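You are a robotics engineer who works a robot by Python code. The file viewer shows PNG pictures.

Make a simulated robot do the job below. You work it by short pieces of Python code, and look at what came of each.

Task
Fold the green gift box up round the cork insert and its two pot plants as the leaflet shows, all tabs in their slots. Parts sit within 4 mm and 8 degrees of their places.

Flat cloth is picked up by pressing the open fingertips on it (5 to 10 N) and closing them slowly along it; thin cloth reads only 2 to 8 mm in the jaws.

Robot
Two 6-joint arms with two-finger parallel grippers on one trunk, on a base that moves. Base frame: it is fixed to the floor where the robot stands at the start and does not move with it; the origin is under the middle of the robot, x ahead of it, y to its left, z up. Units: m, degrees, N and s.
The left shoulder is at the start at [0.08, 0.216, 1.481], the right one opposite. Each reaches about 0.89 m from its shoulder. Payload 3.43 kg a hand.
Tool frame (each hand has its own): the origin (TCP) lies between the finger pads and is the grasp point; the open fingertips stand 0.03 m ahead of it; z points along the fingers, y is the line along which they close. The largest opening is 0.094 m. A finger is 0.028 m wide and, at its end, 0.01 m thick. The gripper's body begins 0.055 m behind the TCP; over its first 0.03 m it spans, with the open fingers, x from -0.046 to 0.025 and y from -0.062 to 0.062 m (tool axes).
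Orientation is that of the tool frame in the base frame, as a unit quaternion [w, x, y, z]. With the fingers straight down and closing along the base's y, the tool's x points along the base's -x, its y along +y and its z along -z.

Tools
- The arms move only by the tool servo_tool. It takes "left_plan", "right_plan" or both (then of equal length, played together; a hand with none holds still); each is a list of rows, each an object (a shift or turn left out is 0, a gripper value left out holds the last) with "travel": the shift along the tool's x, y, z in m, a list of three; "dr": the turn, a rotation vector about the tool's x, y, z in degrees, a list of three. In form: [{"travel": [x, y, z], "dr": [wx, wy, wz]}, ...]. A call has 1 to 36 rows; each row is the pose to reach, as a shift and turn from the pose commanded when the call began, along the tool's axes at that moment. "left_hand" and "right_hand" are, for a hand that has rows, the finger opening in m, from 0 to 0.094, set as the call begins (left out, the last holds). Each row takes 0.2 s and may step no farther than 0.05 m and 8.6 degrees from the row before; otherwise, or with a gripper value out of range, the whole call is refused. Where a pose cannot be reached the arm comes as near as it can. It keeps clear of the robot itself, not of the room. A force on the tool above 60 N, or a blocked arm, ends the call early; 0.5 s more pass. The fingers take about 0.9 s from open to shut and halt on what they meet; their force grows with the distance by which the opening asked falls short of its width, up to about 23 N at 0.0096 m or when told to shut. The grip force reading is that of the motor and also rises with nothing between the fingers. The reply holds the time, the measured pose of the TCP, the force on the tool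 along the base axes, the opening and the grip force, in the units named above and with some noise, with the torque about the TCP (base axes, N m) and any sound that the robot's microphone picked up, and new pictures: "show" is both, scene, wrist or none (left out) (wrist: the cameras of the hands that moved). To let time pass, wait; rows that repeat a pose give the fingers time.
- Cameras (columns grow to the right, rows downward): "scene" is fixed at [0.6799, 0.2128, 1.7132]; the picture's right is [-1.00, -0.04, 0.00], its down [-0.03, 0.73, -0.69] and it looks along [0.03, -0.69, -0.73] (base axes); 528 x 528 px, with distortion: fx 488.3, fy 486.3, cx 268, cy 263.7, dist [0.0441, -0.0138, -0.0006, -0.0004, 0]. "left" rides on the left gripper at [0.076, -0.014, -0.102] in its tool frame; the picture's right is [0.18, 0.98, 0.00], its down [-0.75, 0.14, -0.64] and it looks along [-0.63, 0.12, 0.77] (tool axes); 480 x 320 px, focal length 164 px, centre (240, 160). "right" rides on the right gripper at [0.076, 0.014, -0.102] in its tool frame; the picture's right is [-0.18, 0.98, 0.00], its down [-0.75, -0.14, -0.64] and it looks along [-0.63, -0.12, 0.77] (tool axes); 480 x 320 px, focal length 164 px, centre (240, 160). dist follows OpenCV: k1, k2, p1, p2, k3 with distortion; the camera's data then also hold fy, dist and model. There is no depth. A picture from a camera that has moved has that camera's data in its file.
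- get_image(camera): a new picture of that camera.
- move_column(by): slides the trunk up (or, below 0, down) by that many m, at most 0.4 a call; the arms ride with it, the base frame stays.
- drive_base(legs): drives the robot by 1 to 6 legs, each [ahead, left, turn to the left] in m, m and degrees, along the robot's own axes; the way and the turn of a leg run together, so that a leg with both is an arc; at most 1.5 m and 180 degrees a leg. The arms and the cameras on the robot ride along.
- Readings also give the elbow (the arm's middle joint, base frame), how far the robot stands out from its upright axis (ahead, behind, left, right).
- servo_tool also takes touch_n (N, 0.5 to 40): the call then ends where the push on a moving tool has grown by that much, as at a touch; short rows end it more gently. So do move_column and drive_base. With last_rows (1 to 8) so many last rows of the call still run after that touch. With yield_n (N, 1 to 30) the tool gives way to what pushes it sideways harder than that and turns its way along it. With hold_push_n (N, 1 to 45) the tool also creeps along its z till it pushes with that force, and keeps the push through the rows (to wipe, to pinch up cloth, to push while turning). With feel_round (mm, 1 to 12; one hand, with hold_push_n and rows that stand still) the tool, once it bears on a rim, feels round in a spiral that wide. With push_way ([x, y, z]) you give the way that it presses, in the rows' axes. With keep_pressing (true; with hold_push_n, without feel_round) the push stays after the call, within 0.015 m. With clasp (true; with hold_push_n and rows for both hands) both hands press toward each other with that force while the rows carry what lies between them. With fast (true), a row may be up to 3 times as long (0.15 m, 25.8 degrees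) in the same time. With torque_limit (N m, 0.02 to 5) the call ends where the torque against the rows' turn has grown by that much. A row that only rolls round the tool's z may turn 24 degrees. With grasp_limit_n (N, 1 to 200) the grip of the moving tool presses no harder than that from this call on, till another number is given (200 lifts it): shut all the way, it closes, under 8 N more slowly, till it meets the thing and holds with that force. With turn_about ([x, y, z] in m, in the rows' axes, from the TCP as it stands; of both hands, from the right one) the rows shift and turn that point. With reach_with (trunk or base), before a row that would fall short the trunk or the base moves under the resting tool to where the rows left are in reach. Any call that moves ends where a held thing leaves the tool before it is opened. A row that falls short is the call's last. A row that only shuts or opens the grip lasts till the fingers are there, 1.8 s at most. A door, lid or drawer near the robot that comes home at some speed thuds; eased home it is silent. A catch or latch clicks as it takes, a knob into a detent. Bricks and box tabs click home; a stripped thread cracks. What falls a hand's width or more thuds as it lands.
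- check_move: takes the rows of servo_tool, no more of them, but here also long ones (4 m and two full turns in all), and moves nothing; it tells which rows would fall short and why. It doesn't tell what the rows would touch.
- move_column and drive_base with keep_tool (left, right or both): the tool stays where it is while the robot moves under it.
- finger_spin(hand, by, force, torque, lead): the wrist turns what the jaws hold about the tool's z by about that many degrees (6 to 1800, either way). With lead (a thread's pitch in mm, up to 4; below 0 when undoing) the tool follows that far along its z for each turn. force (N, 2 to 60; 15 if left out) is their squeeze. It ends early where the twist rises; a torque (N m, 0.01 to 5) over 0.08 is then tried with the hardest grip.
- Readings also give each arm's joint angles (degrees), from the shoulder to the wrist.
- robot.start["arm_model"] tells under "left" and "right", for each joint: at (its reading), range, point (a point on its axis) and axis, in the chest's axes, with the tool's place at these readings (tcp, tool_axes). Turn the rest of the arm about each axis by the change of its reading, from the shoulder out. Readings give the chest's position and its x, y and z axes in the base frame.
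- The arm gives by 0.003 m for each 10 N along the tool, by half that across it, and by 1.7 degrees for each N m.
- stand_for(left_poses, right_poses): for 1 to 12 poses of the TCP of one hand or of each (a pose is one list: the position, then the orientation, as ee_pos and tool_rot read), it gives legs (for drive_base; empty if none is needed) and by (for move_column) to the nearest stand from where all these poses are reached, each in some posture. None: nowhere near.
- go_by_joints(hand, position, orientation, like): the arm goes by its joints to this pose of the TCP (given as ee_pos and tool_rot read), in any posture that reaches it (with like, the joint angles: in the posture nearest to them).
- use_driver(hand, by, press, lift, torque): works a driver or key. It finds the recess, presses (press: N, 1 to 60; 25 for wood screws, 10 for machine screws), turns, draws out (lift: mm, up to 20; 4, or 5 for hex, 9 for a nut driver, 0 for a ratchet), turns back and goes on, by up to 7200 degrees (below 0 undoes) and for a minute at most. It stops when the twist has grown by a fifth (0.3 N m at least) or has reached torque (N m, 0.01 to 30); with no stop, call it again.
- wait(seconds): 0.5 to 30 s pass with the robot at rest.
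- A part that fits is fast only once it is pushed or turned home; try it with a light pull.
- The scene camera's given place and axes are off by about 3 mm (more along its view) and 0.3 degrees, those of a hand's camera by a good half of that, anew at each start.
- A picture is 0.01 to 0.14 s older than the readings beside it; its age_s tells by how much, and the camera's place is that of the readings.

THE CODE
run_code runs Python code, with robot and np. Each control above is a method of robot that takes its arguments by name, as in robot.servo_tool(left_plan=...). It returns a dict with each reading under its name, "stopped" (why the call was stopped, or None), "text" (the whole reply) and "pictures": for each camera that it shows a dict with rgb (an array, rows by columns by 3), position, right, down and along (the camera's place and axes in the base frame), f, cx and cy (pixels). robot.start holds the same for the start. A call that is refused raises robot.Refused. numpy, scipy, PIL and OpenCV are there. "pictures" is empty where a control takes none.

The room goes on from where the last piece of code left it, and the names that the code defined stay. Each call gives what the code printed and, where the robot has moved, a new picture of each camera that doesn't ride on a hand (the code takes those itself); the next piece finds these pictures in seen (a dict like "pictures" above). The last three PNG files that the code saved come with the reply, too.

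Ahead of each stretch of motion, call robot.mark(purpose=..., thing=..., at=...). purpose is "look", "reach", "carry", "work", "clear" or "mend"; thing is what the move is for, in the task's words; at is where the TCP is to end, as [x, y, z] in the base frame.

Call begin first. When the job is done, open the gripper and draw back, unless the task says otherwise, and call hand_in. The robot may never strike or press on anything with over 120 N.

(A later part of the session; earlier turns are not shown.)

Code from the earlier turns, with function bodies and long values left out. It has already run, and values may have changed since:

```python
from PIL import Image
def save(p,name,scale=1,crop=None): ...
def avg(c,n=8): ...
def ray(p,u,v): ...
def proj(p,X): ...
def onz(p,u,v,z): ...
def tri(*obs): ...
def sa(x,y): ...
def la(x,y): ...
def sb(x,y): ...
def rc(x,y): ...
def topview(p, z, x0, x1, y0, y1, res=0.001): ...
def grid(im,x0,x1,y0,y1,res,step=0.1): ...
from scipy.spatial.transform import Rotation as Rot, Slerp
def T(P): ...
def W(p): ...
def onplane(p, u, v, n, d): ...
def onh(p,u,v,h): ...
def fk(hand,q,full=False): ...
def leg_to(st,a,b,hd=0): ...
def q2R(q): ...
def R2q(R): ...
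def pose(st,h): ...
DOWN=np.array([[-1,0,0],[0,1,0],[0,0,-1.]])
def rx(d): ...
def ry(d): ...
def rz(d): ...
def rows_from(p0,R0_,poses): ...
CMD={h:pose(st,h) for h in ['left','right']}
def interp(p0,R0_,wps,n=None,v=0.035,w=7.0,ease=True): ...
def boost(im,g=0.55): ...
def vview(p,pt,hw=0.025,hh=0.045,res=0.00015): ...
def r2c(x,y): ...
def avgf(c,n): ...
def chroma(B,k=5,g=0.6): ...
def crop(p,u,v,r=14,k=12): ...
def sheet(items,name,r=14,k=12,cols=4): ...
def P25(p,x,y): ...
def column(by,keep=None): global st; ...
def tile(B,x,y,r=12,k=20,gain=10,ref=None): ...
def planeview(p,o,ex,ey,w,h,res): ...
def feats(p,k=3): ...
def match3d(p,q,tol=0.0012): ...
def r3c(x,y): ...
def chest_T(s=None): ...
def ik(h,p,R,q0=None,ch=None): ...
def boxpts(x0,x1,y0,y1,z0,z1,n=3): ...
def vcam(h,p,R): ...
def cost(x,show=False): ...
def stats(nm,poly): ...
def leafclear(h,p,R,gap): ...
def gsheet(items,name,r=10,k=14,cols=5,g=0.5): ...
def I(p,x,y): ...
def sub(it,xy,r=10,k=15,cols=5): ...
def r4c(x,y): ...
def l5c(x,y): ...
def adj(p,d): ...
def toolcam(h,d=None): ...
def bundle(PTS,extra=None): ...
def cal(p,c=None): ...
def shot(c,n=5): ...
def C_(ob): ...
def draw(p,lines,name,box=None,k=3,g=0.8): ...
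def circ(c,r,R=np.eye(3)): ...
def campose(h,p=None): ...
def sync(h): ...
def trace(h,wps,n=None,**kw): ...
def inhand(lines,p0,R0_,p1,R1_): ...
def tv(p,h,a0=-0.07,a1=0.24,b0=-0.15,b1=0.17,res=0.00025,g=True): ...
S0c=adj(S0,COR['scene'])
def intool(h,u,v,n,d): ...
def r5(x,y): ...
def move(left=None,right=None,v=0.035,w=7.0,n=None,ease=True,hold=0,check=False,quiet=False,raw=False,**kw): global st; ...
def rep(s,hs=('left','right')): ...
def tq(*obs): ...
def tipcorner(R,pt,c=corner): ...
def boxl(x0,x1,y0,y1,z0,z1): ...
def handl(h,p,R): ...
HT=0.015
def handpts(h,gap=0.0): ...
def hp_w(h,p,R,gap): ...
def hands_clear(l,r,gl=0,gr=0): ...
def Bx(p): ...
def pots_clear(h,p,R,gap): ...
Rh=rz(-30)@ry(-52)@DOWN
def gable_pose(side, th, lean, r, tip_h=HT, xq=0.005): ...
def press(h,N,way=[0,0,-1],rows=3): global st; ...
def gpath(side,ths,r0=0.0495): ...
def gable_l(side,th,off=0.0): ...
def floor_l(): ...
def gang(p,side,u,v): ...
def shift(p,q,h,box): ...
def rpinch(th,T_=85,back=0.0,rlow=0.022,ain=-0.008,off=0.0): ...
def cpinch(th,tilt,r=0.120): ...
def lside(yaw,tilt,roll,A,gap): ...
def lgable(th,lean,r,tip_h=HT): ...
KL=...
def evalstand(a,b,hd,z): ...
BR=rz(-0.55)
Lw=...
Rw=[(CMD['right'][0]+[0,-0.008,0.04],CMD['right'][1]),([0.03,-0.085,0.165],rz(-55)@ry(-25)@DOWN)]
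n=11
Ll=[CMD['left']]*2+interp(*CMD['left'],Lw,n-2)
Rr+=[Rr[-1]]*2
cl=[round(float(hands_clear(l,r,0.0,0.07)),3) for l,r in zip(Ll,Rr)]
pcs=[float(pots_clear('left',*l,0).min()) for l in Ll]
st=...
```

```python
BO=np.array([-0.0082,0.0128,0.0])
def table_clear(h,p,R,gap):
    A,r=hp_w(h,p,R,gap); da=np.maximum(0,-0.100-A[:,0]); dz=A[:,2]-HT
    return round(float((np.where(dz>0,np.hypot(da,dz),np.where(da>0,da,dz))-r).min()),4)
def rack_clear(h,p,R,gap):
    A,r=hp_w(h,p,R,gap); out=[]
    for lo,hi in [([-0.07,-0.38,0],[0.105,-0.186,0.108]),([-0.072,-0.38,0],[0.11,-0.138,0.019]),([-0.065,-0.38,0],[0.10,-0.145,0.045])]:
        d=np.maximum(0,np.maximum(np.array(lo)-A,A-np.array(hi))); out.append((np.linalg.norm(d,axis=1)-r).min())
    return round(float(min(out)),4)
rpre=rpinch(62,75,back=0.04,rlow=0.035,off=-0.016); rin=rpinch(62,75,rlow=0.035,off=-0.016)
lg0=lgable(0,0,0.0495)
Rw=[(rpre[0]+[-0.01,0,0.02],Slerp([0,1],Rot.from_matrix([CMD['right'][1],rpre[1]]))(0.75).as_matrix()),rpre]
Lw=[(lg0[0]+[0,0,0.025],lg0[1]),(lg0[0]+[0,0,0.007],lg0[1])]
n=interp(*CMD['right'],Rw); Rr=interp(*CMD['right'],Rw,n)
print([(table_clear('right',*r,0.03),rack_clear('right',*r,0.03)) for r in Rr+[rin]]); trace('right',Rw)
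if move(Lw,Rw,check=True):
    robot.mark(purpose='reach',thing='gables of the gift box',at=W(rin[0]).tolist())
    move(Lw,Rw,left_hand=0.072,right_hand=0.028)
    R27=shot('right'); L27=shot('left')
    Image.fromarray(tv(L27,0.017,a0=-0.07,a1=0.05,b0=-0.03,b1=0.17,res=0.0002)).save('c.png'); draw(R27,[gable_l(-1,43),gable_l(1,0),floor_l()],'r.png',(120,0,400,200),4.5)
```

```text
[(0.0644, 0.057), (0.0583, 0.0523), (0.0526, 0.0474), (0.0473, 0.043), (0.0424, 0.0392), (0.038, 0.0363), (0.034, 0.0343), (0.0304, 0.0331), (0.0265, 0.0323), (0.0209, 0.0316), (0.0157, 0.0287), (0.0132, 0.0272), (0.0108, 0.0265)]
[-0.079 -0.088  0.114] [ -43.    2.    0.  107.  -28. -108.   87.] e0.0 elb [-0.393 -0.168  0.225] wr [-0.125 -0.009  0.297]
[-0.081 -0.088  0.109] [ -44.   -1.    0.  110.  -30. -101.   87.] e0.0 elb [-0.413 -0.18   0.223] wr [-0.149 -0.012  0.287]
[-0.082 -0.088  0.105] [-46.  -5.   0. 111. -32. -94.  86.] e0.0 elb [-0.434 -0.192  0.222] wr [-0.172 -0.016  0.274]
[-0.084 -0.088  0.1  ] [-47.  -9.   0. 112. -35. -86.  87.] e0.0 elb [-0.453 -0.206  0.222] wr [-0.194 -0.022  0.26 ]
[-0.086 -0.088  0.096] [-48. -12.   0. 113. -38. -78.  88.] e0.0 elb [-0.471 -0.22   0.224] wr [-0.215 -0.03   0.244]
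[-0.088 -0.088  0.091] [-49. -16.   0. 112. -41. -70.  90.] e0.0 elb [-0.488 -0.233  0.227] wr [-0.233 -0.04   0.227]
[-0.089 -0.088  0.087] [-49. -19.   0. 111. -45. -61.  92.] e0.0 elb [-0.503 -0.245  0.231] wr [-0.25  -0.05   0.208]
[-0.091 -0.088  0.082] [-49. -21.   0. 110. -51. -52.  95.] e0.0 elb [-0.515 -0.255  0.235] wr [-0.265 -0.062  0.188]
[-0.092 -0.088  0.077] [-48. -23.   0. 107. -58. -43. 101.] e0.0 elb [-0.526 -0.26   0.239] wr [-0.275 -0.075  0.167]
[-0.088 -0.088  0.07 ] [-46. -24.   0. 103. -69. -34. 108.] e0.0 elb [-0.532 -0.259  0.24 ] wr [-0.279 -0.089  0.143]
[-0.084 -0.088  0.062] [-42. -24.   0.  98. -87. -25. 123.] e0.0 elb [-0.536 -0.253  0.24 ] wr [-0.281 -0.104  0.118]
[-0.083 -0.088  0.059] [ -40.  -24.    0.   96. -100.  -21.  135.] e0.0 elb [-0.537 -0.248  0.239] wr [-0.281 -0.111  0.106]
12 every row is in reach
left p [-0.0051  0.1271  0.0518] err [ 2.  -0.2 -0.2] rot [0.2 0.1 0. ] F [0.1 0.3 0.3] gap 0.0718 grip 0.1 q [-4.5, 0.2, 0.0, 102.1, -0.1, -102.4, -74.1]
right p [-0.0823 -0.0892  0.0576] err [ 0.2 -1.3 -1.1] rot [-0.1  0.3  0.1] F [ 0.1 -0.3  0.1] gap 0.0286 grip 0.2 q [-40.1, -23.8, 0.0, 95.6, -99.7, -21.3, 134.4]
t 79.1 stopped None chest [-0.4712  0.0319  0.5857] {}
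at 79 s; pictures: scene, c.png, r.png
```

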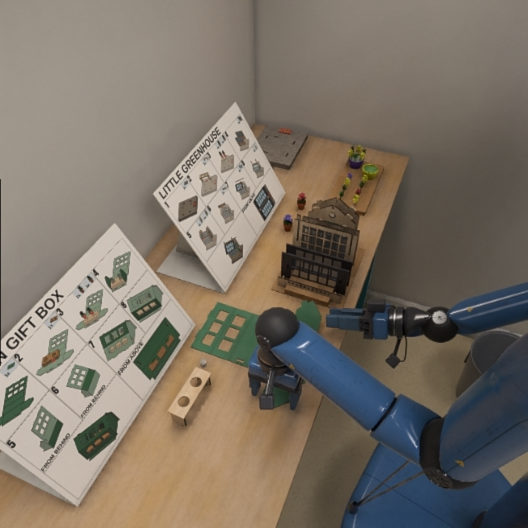

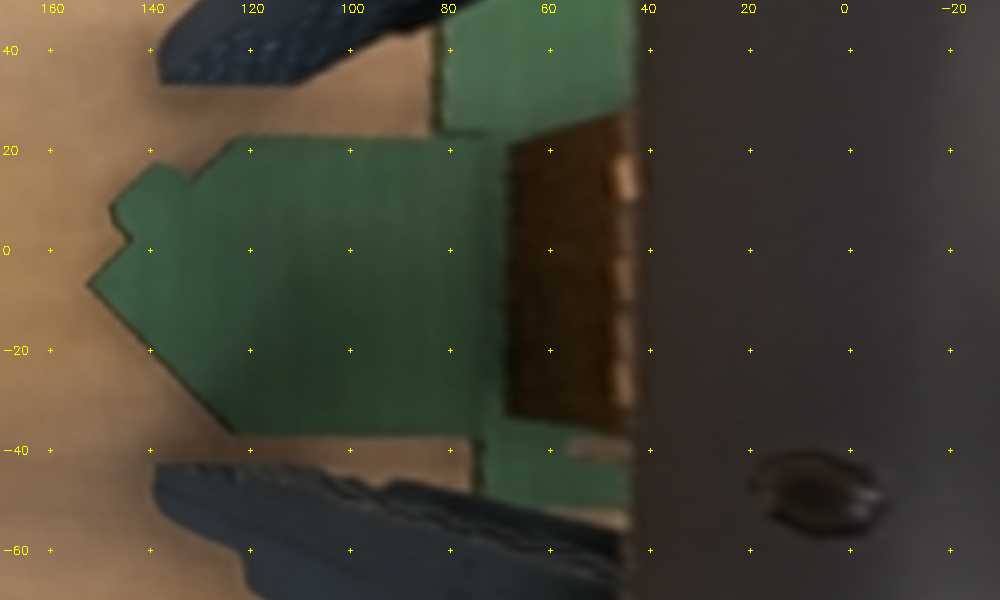

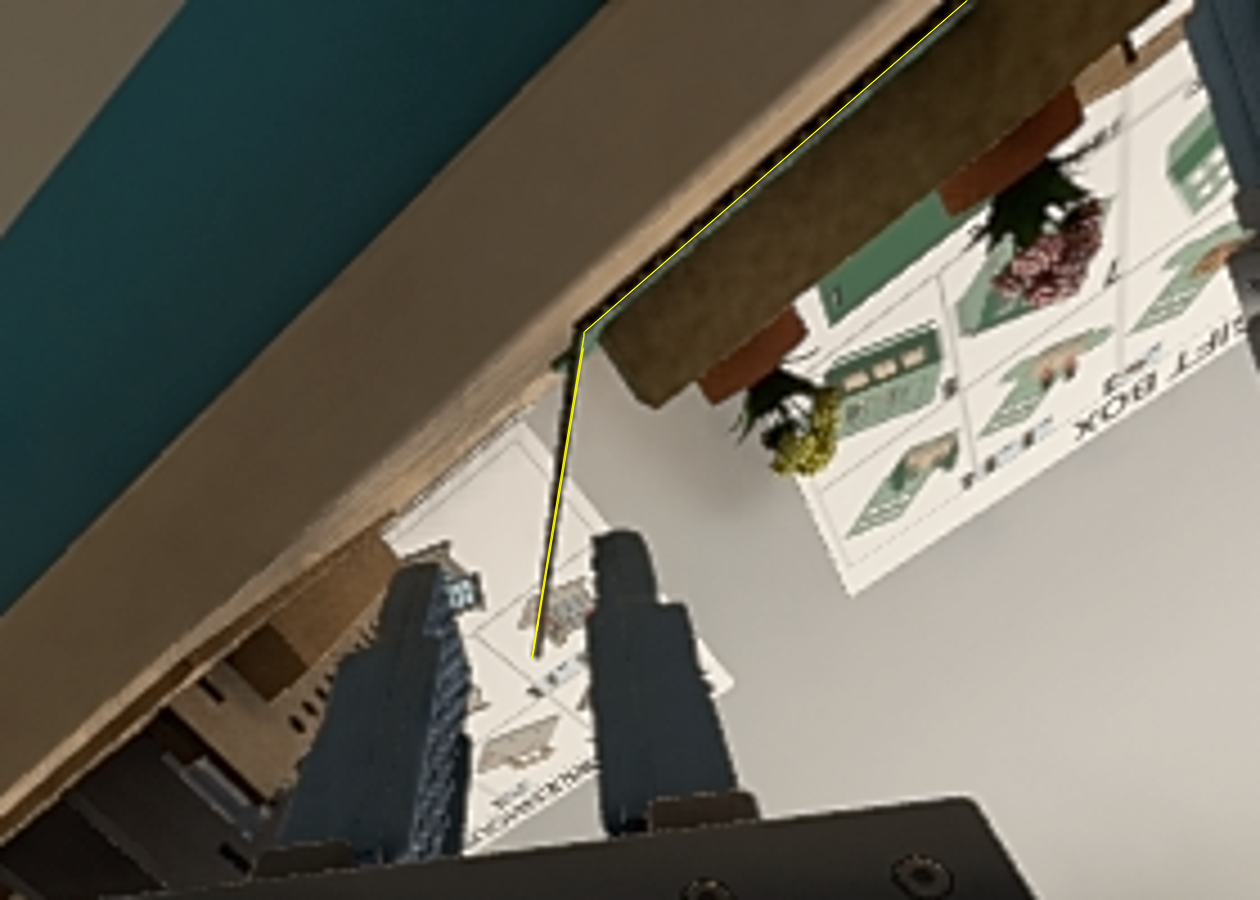

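```python
CMD['left']=(CMD['left'][0]+[0.0015,0,0],CMD['left'][1])
CMD['right']=(CMD['right'][0]+[0.0007,-0.0012,-0.0007],CMD['right'][1])
robot.mark(purpose='reach',thing='left gable of the gift box',at=W(lg0[0]).tolist())
move([(lg0[0]+[0,0,0.003],lg0[1]),(lg0[0]+[0,0,-0.004],lg0[1])],n=8,ease=False,touch_n=3)
zt=CMD['left'][0][2]
move([(np.array([lg0[0][0],lg0[0][1],zt-0.0006]),lg0[1])],n=1,hold=4,left_hand=0.0,grasp_limit_n=5)
zL=CMD['left'][0][2]-0.030
L28=shot('left'); Image.fromarray(tv(L28,0.017,a0=-0.07,a1=0.05,b0=-0.03,b1=0.17,res=0.0002)).save('c.png')
```

```text
left p [-0.008   0.1267  0.0447] err [-0.9 -0.6  0. ] rot [0.1 0.  0.1] F [-0.7 -0.   1.1] gap 0.0718 grip 0.1 q [-4.7, -0.1, 0.0, 101.4, -0.1, -101.4, -73.8]
t 81.1 stopped stopped in row 8 (left hand): the force on the tool changed by as much as was asked; the commanded pose now lies on the row's line, as far along as the tool got chest [-0.4714  0.032   0.5857] {}
left p [-0.0077  0.1267  0.0447] err [-0.6 -0.5  0.6] rot [0.1 0.  0.1] Fm [-0.2  0.3  0.8] gap 0.0593 grip 5.8 q [-4.7, -0.1, 0.0, 101.4, -0.1, -101.4, -73.8]
t 83.2 stopped None chest [-0.4713  0.0319  0.5857] {}
at 83 s; pictures: scene, c.png
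```

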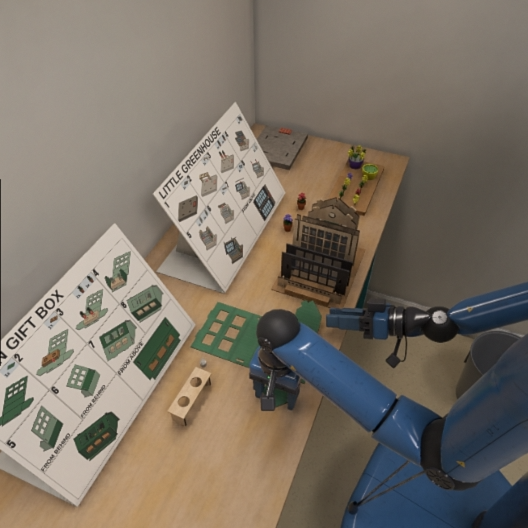

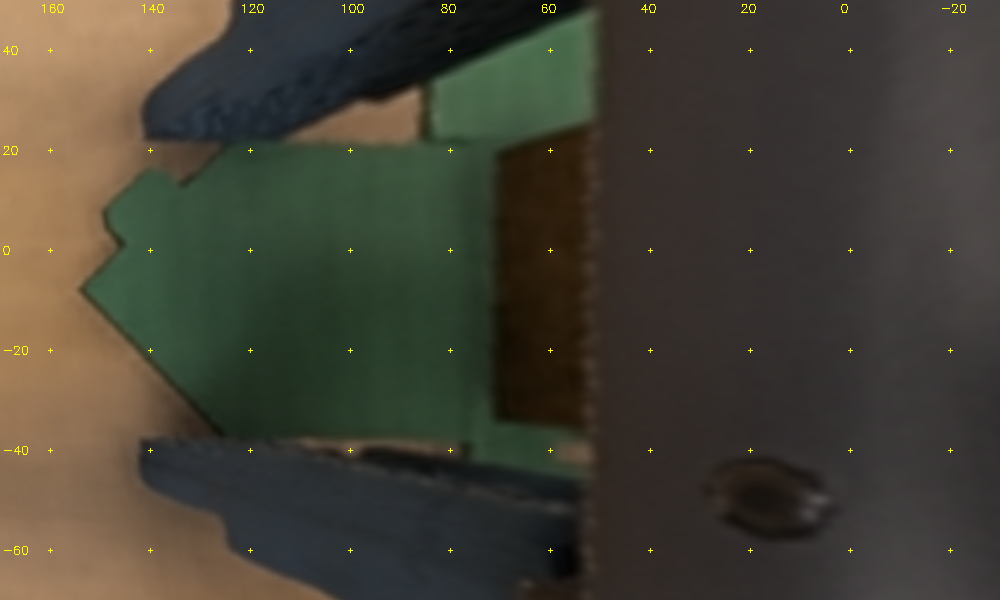

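```python
S28=shot('scene',8); R28=shot('right')
print('far end shift mm (a,b)',shift(S0c,S28,0.017,(0.12,0.222,-0.07,0.09)))
a=draw(R27,[gable_l(-1,43),floor_l()],None,(210,50,290,160),9); b=draw(R28,[gable_l(-1,43),floor_l()],None,(210,50,290,160),9)
Image.fromarray(np.hstack([a,b])).save('a.png')
print(T(R27['position']),T(R28['position']))
```

```text
far end shift mm (a,b) (np.float32(-0.2865942), np.float32(1.7405152))
[-0.2006 -0.0502  0.0228] [-0.2006 -0.0503  0.0231]
at 83 s; pictures: a.png
```

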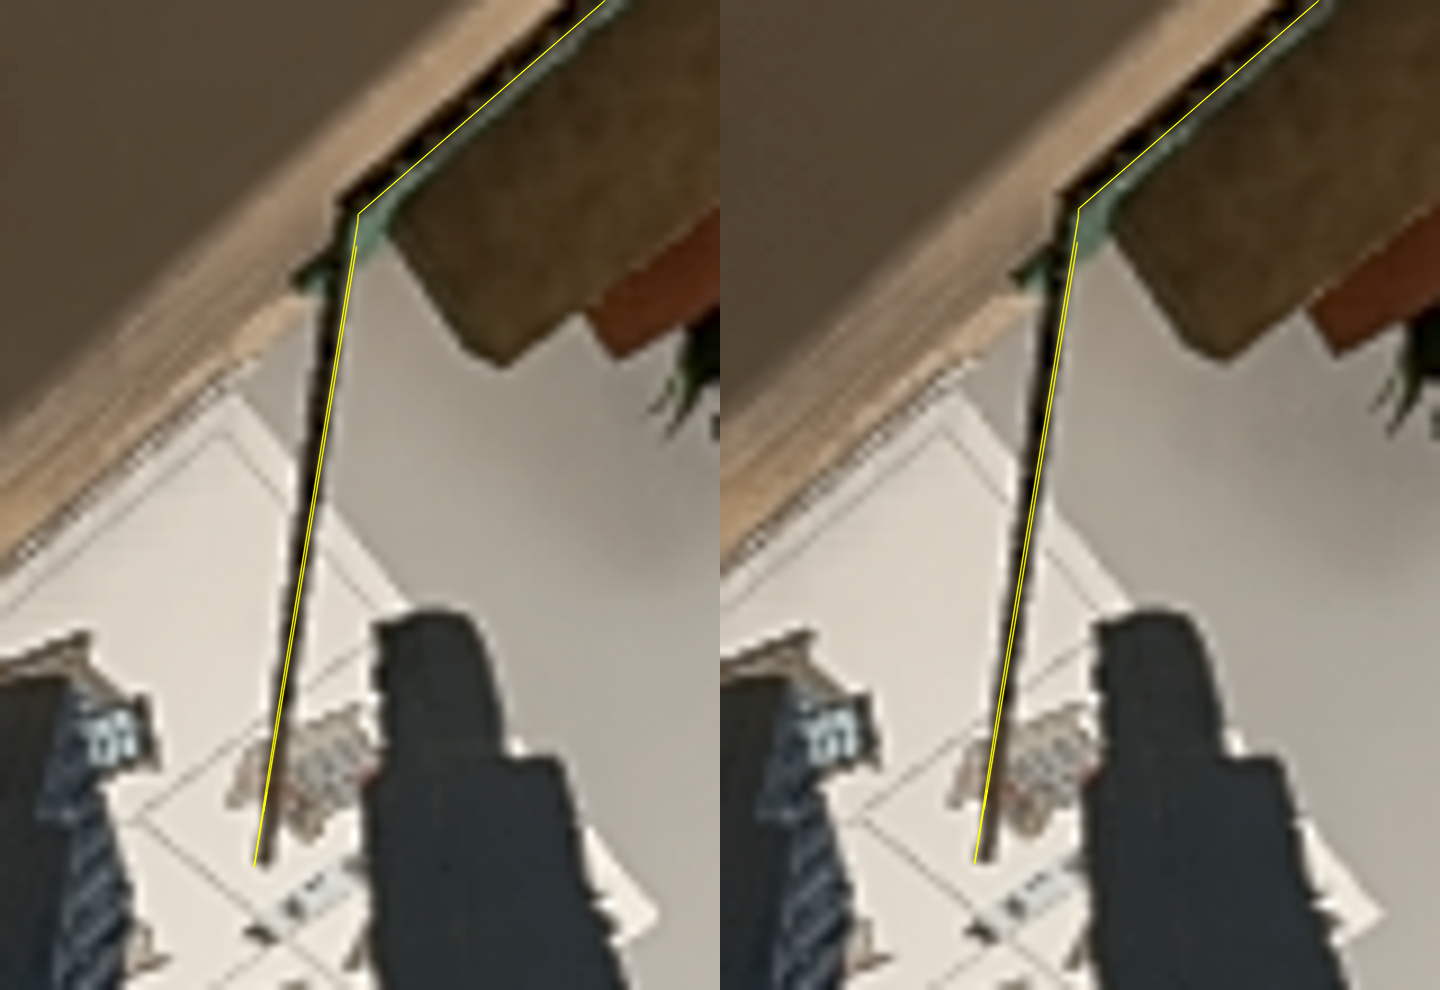

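```python
BO=np.array([-0.0082,0.0125,0.0])
rin=rpinch(62,75,rlow=0.035,off=-0.015)
path=[rpinch(64,75,rlow=0.035,off=-0.007),rpinch(67,76,rlow=0.035,off=0.0),rpinch(73,78,rlow=0.033),rpinch(79,80,rlow=0.031),rpinch(84,82,rlow=0.029),rpinch(88,84,rlow=0.027),rpinch(90,85,rlow=0.026)]
print([(table_clear('right',*r,0.01),float(pots_clear('right',*r,0.006)[1]),round(float(hands_clear(CMD['left'],r,0.06,0.01)),3)) for r in path])
if move(right=[rin]+path,raw=True,check=True):
    robot.mark(purpose='reach',thing='right gable of the gift box',at=W(rin[0]).tolist())
    move(right=[rin],v=0.015)
    robot.mark(purpose='work',thing='right gable of the gift box',at=W(path[-1][0]).tolist())
    move(right=path,raw=True,right_hand=0.006,hold=2,grasp_limit_n=200)
    R29=shot('right'); L29=shot('left')
    draw(R29,[gable_l(-1,90),floor_l()],'r.png',(170,60,370,200),6,0.6)
    Image.fromarray(tv(L29,0.017,a0=-0.07,a1=0.05,b0=-0.03,b1=0.17,res=0.0002)).save('c.png')
    draw(shot('scene'),[gable_l(-1,90),floor_l()],'a.png',(250,290,360,380),10,0.7)
```

```text
[(0.0175, 0.0278, 0.135), (0.0228, 0.0198, 0.127), (0.0248, 0.0156, 0.122), (0.0263, 0.0118, 0.116), (0.0264, 0.0089, 0.11), (0.0253, 0.0068, 0.107), (0.0245, 0.0052, 0.106)]
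None every row is in reach
right p [-0.0434 -0.0894  0.0602] err [-0.9 -1.7  1.1] rot [-0.1  0.3 -0.1] F [ 0.2 -1.   0.1] gap 0.0286 grip 0.0 q [-35.3, -18.7, 0.0, 92.5, -97.2, -16.6, 130.3]
t 84.4 stopped None chest [-0.4712  0.0319  0.5857] {}
right p [-0.0455 -0.0497  0.0605] err [-0.  -1.6  1. ] rot [-0.   0.2 -0.1] Fm [-0.  -0.4  0.3] gap 0.0053 grip 0.6 q [-50.4, -12.9, 0.0, 82.3, -106.6, -41.0, 115.7]
t 86.3 stopped None chest [-0.4713  0.0319  0.5857] {}
at 86 s; pictures: scene, r.png, c.png, a.png
```

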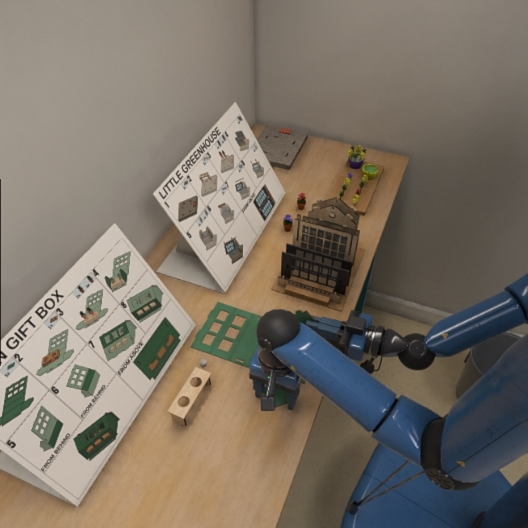

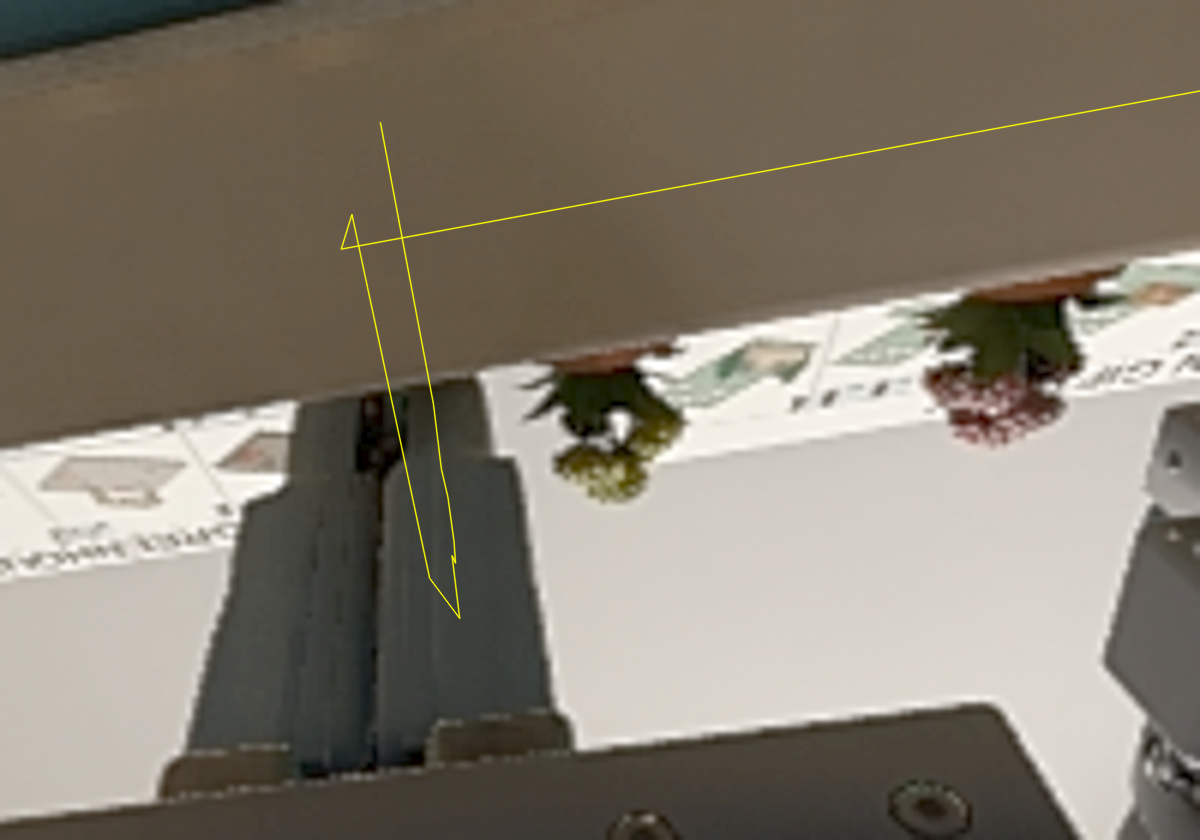

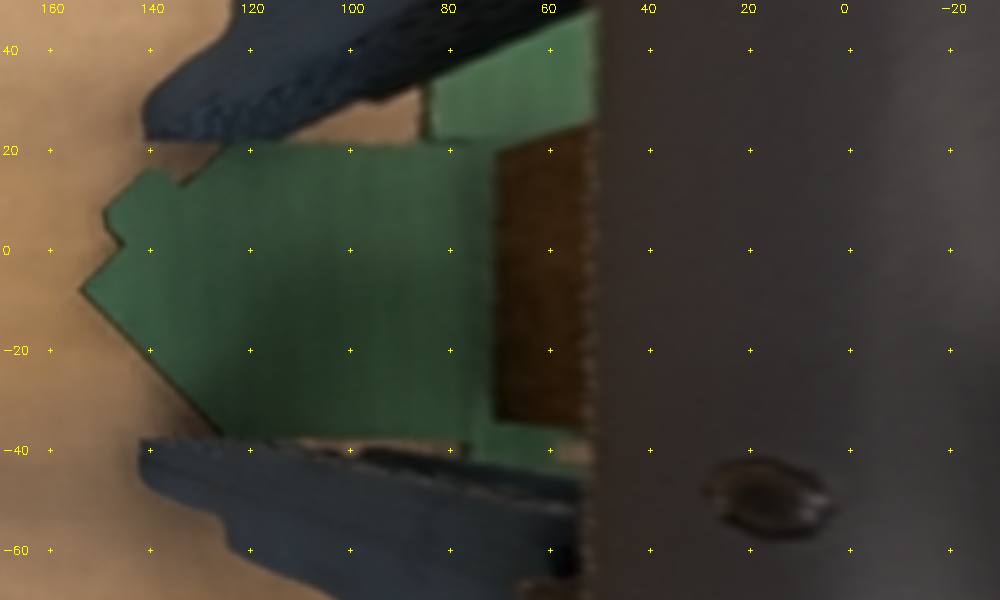

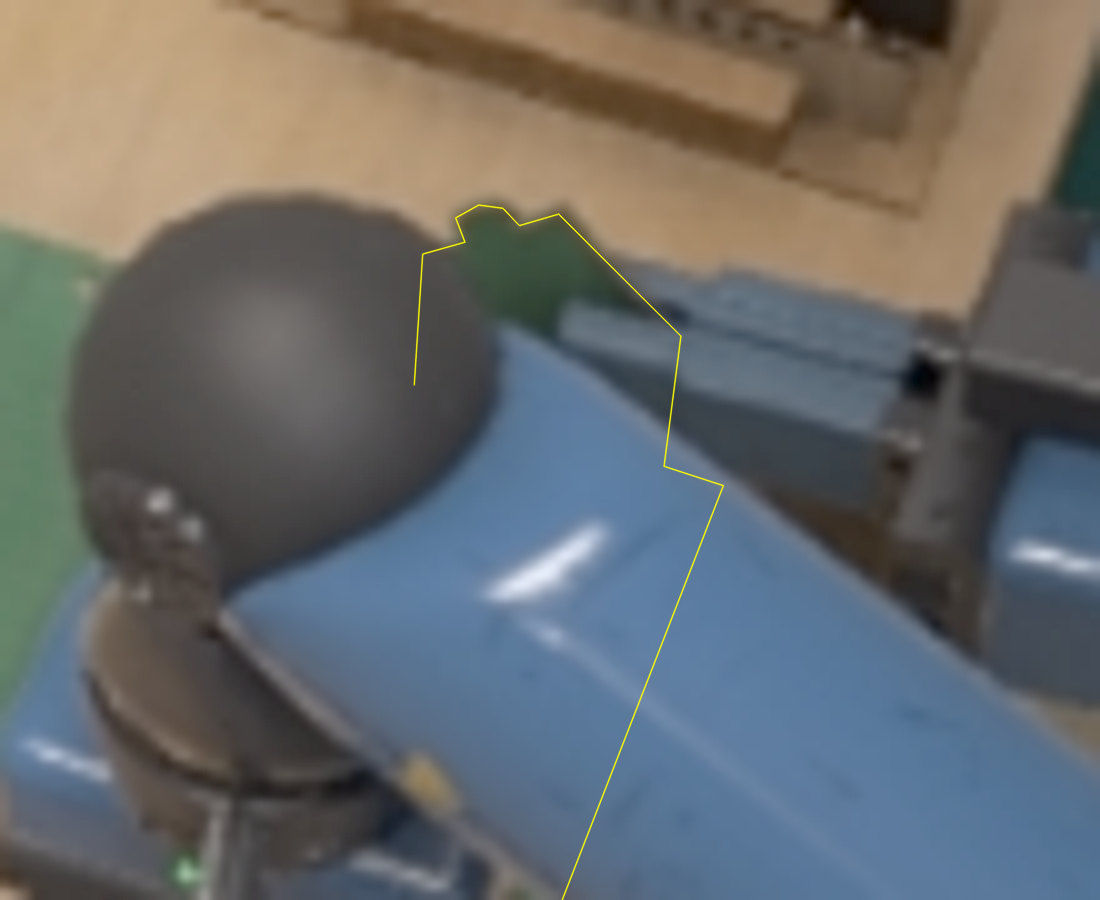

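```python
rfin=rpinch(90,85,rlow=0.021,off=0.0005)
move(right=[rfin],n=4,ease=False,touch_n=3)
move(right=[CMD['right']],n=1,hold=3,right_hand=0.0)
print(st['right_ft_torque'],st.get('left_mean force'))
R30=shot('right'); L30=shot('left')
draw(R30,[gable_l(-1,90),floor_l()],'r.png',(170,60,370,200),6,0.6)
Image.fromarray(tv(L30,0.017,a0=-0.07,a1=0.05,b0=-0.03,b1=0.17,res=0.0002)).save('c.png')
```

```text
right p [-0.0458 -0.0471  0.0551] err [-0.4  0.6  0.1] rot [ 0.   0.2 -0.1] F [ 0.5 -0.2 -0.9] gap 0.0053 grip 0.0 q [-50.5, -12.5, 0.0, 81.1, -107.3, -41.3, 116.8]
t 87.8 stopped stopped in row 4 (right hand): the force on the tool changed by as much as was asked; the commanded pose now lies on the row's line, as far along as the tool got chest [-0.4713  0.0319  0.5857] {}
right p [-0.0452 -0.0471  0.0544] err [ 0.2  0.5 -0.6] rot [0.1 0.3 0. ] Fm [0.1 0.7 0.1] gap 0.0021 grip 22.4 q [-50.6, -12.4, 0.0, 81.0, -107.3, -41.4, 117.0]
t 89.0 stopped None chest [-0.4713  0.0318  0.5857] {}
[0.06, -0.03, 0.01] [-0.52, -0.67, 0.68]
at 89 s; pictures: scene, r.png, c.png
```

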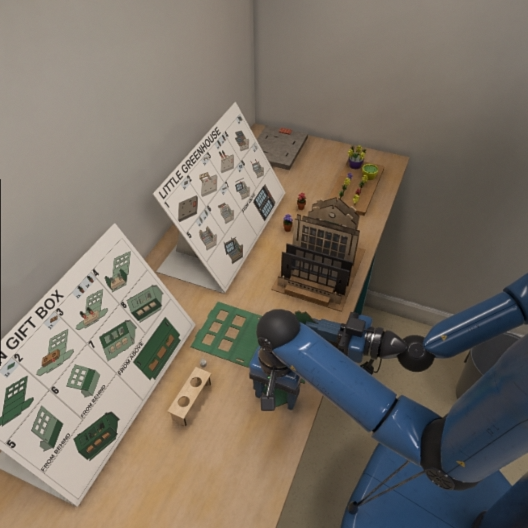

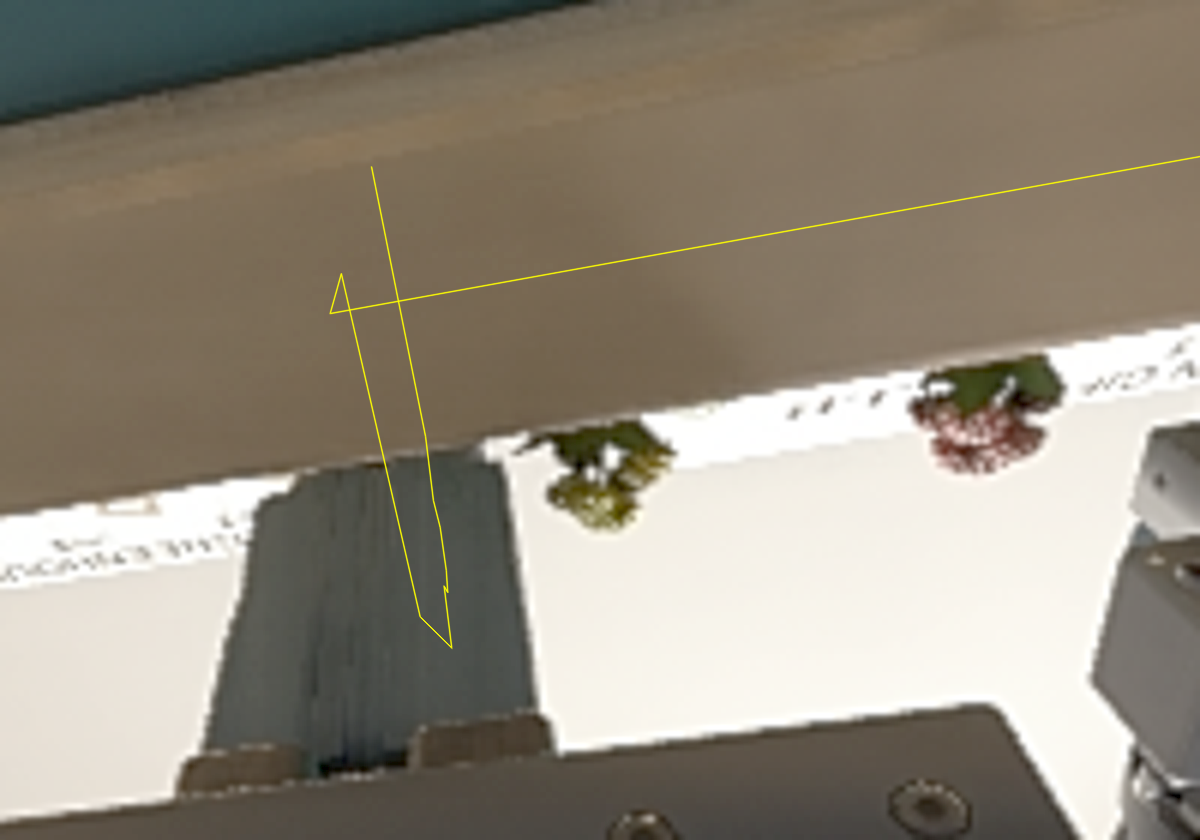

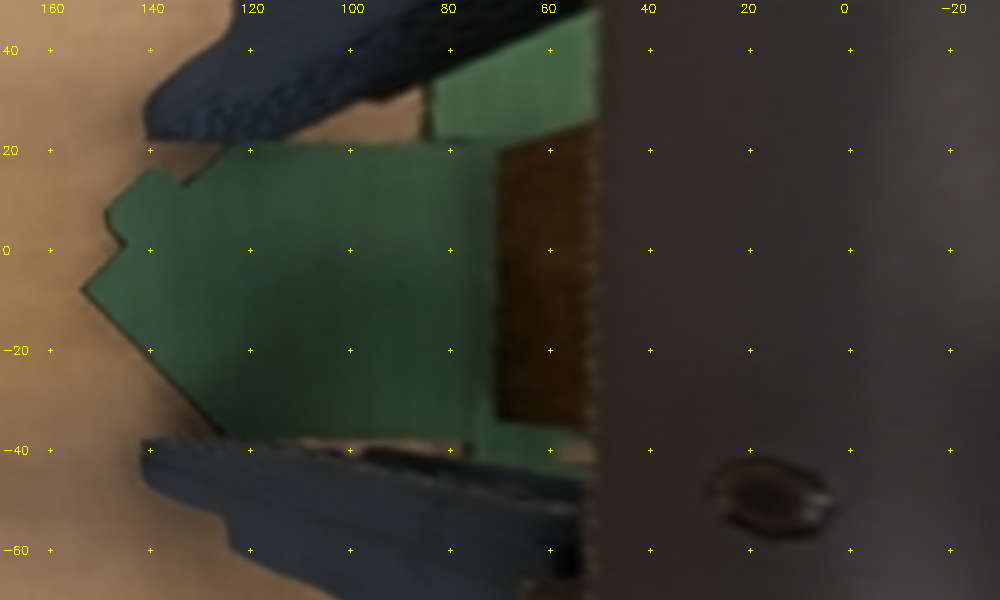

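```python
pL0,RL0=CMD['left']; qL=np.array([-0.002,0,0.029]); Q0=pL0+RL0@qL+[0,0,0.0003]
def lpath(ths,r0=0.0495):
    out=[]
    for t in ths:
        r=r0-np.interp(t,[10,70],[0,0.007]); R=BR@rx(np.interp(t,[0,12,40,90],[0,8,8,0]))@rz(-90)@DOWN
        Q=Q0+BR@np.array([0,r*np.cos(np.radians(t))-r0,r*np.sin(np.radians(t))]); out.append((Q-R@qL,R))
    return out
P1=lpath([2,6,12,18,24,30,35]); P2=lpath([39,45,52,59,66,73,80,87,94,100,103])
print(min(hands_clear(l,CMD['right'],0.06,0) for l in P1+P2))
if move(P1+P2,raw=True,check=True):
    robot.mark(purpose='work',thing='left gable of the gift box',at=W(P2[-1][0]).tolist())
    move(P1,raw=True)
    L31=shot('left')
    if st['left_finger_gap']>0.058 and not st['stopped']:
        move(P2,raw=True,hold=2)
    L32=shot('left'); print(st.get('right_mean force'),st['right_ft_torque'])
    a=draw(L31,[gable_l(1,35),floor_l()],None,(160,40,320,200),5,0.7); b=draw(L32,[gable_l(1,98),floor_l()],None,(160,40,320,200),5,0.7)
    Image.fromarray(np.hstack([a,b])).save('a.png')
```

```text
0.06627933150968221
None every row is in reach
left p [-0.0072  0.1118  0.0731] err [ 0.  -0.1  2. ] rot [ 0.6 -0.   0.2] F [1.  3.8 0. ] gap 0.0596 grip 4.5 q [-11.3, 2.7, 0.0, 102.8, -8.2, -108.6, -69.5]
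t 90.9 stopped None chest [-0.4712  0.0319  0.5857] {}
left p [-0.0081  0.0663  0.0887] err [-0.5 -2.   2.9] rot [ 0.2 -0.2 -0.1] Fm [-0.7  1.1  4.7] gap 0.0596 grip 3.7 q [-13.5, 4.1, 0.0, 104.5, -0.2, -108.5, -65.2]
t 93.6 stopped None chest [-0.4718  0.0316  0.5857] {}
[-0.84, -1.38, 0.01] [-0.04, 0.0, -0.04]
at 94 s; pictures: scene, a.png
```

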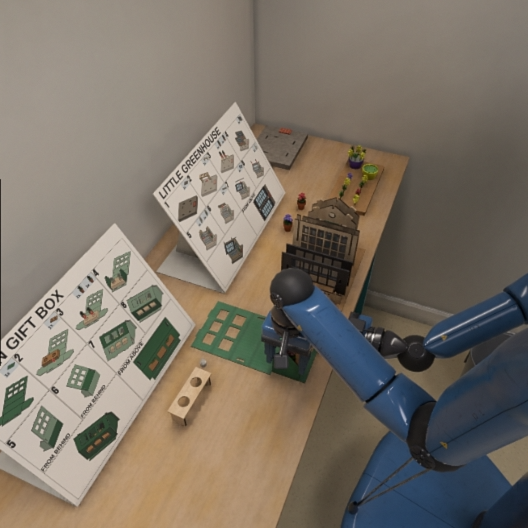

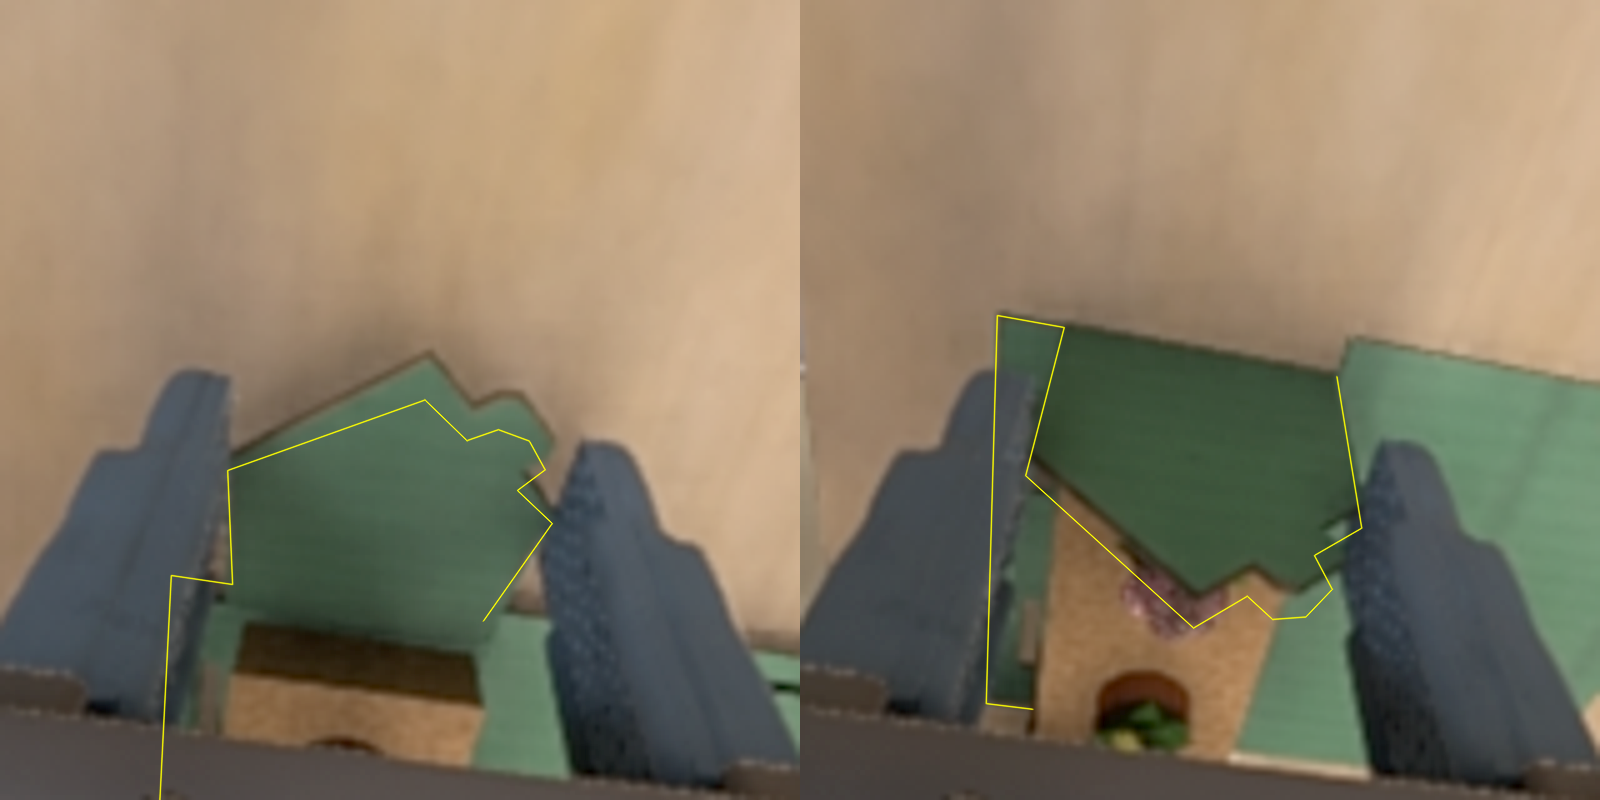

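```python
def cpinch(th,tilt,r=0.124,dz=0.0):
    R=BR@ry(-tilt)@DOWN; t=np.radians(th)
    return Bx([0.0305+r*np.cos(t),0.0593,0.016+dz+r*np.sin(t)])-R@np.array([-0.0118,0,0.0295]),R
c0=cpinch(0,-15); print('corner',c0[0]+c0[1]@np.array([-0.014,0,0.03]))
cur=CMD['left']
robot.mark(purpose='clear',thing='left gable of the gift box',at=W(cur[0]+[0,0,0.04]).tolist())
Lw=[([0.06,0.07,0.125],rz(-55)@ry(5)@DOWN),(c0[0]+[0,0,0.03],c0[1]),(c0[0]+[0,0,0.008],c0[1])]
up=(cur[0]+[0,0.005,0.04],cur[1])
if move([up]+Lw,check=True):
    move([cur,cur]+interp(*cur,[up],3),raw=True,left_hand=0.072)
    L33=shot('left')
    robot.mark(purpose='reach',thing='back wall and roof of the gift box',at=W(c0[0]).tolist())
    move(Lw,left_hand=0.034)
    L34=shot('left')
    draw(L33,[gable_l(1,43),gable_l(-1,90),floor_l()],'a.png',(160,20,320,200),6,0.7)
    Image.fromarray(tv(L34,0.017,a0=0.08,a1=0.23,b0=-0.03,b1=0.15,res=0.0002)).save('c.png')
```

```text
corner [0.1489 0.0703 0.0149]
16 every row is in reach
left p [-0.0085  0.0732  0.1249] err [-0.9 -0.  -0.9] rot [ 0.3 -0.2 -0. ] F [-0.4  0.8 -0.4] gap 0.0723 grip 0.1 q [-12.7, 5.3, 0.0, 109.7, -0.3, -114.9, -66.0]
t 95.9 stopped None chest [-0.4712  0.0319  0.5857] {}
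left p [0.1424 0.0691 0.0558] err [-0.7 -1.3  0.2] rot [ 0.1  0.2 -0.2] F [-0.4 -0.  -0.3] gap 0.0334 grip 0.0 q [-4.4, 38.6, 0.0, 45.1, 4.0, -98.3, 15.7]
t 99.4 stopped None chest [-0.4711  0.0319  0.5857] {}
at 99 s; pictures: scene, a.png, c.png
```

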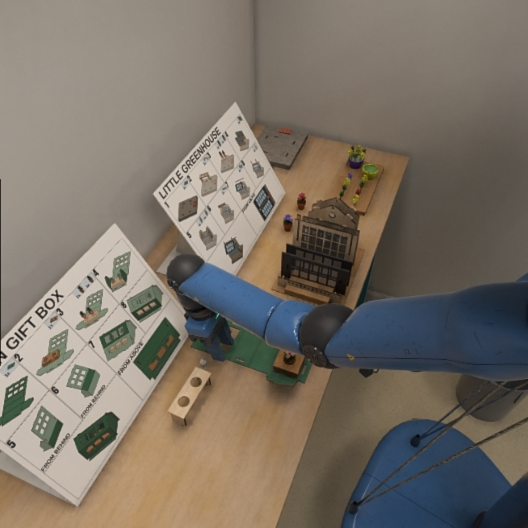

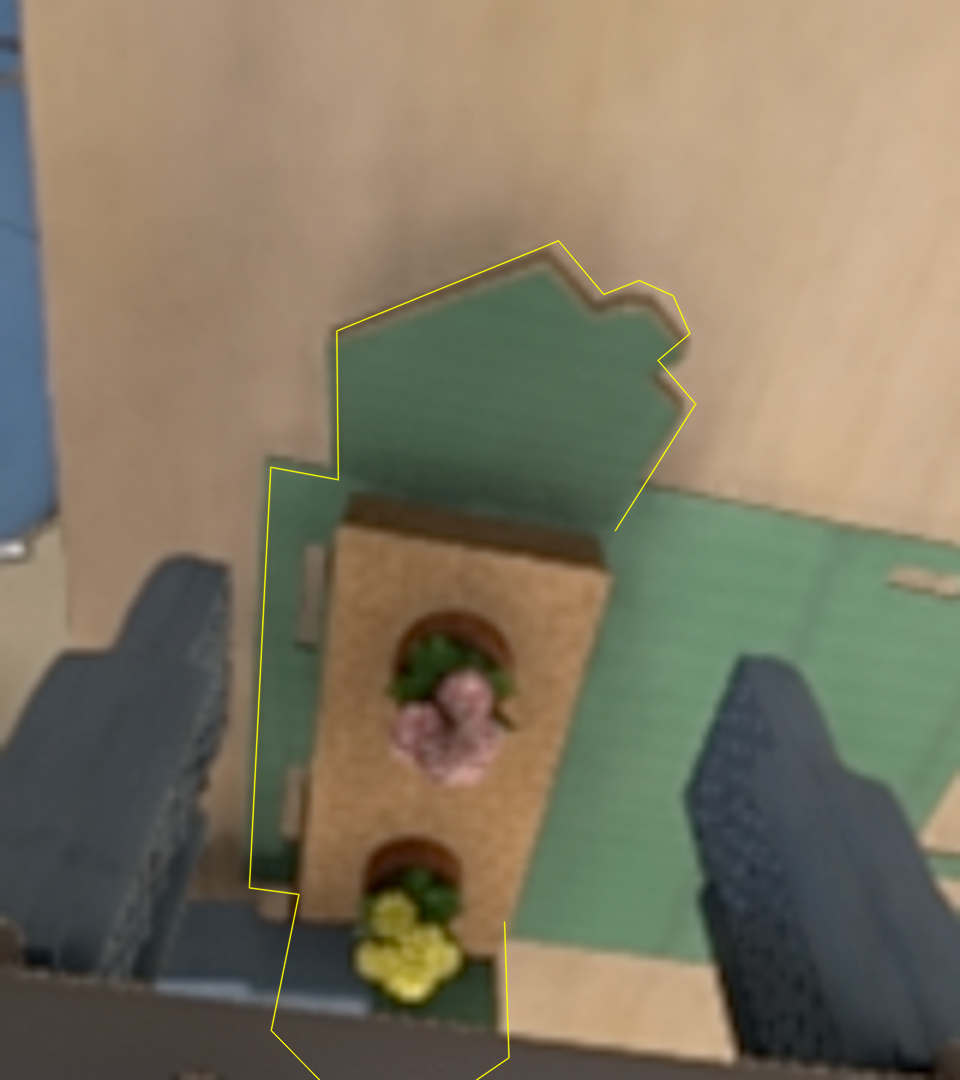

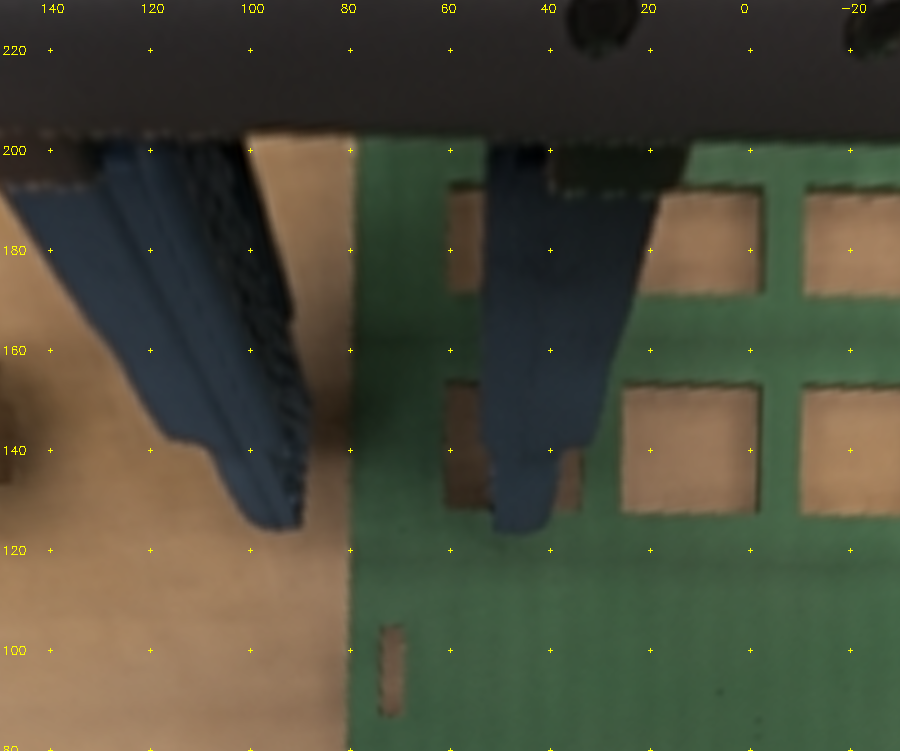

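```python
CMD['left']=(CMD['left'][0]+[-0.0003,-0.0008,0],CMD['left'][1])
t0=c0[0]+[-0.001,0,0]
move([(t0+[0,0,0.003],c0[1]),(t0+[0,0,-0.004],c0[1])],n=8,ease=False,touch_n=3)
zt=CMD['left'][0][2]
move([(np.array([t0[0],t0[1],zt-0.0008]),c0[1])],n=1,hold=3,left_hand=0.0,grasp_limit_n=10)
L35=shot('left'); Image.fromarray(tv(L35,0.017,a0=0.06,a1=0.21,b0=-0.03,b1=0.15,res=0.0002)).save('c.png')
pp,RR=campose('left'); print('corner',pp+RR@np.array([-0.014,0,0.03]),st.get('right_mean force'),st['right_grasp_force'])
```

```text
left p [0.1429 0.0703 0.0477] err [ 0.8 -0.  -0. ] rot [ 0.1  0.1 -0.2] F [-1.   0.2  1.5] gap 0.0332 grip 0.1 q [-4.3, 39.1, 0.0, 42.5, 4.0, -96.2, 15.4]
t 101.6 stopped stopped in row 8 (left hand): the force on the tool changed by as much as was asked; the commanded pose now lies on the row's line, as far along as the tool got chest [-0.4714  0.032   0.5856] {}
left p [0.1425 0.069  0.0478] err [ 0.4 -1.4  0.9] rot [-0.1 -0.1 -0.2] Fm [1.4 0.9 2.9] gap 0.0182 grip 8.5 q [-4.3, 38.9, 0.0, 43.0, 3.9, -96.1, 15.5]
t 103.6 stopped None chest [-0.4714  0.0319  0.5857] {}
corner [0.1484 0.0689 0.0152] [-1.02, -0.78, 0.06] 23.2
at 104 s; pictures: scene, c.png
```

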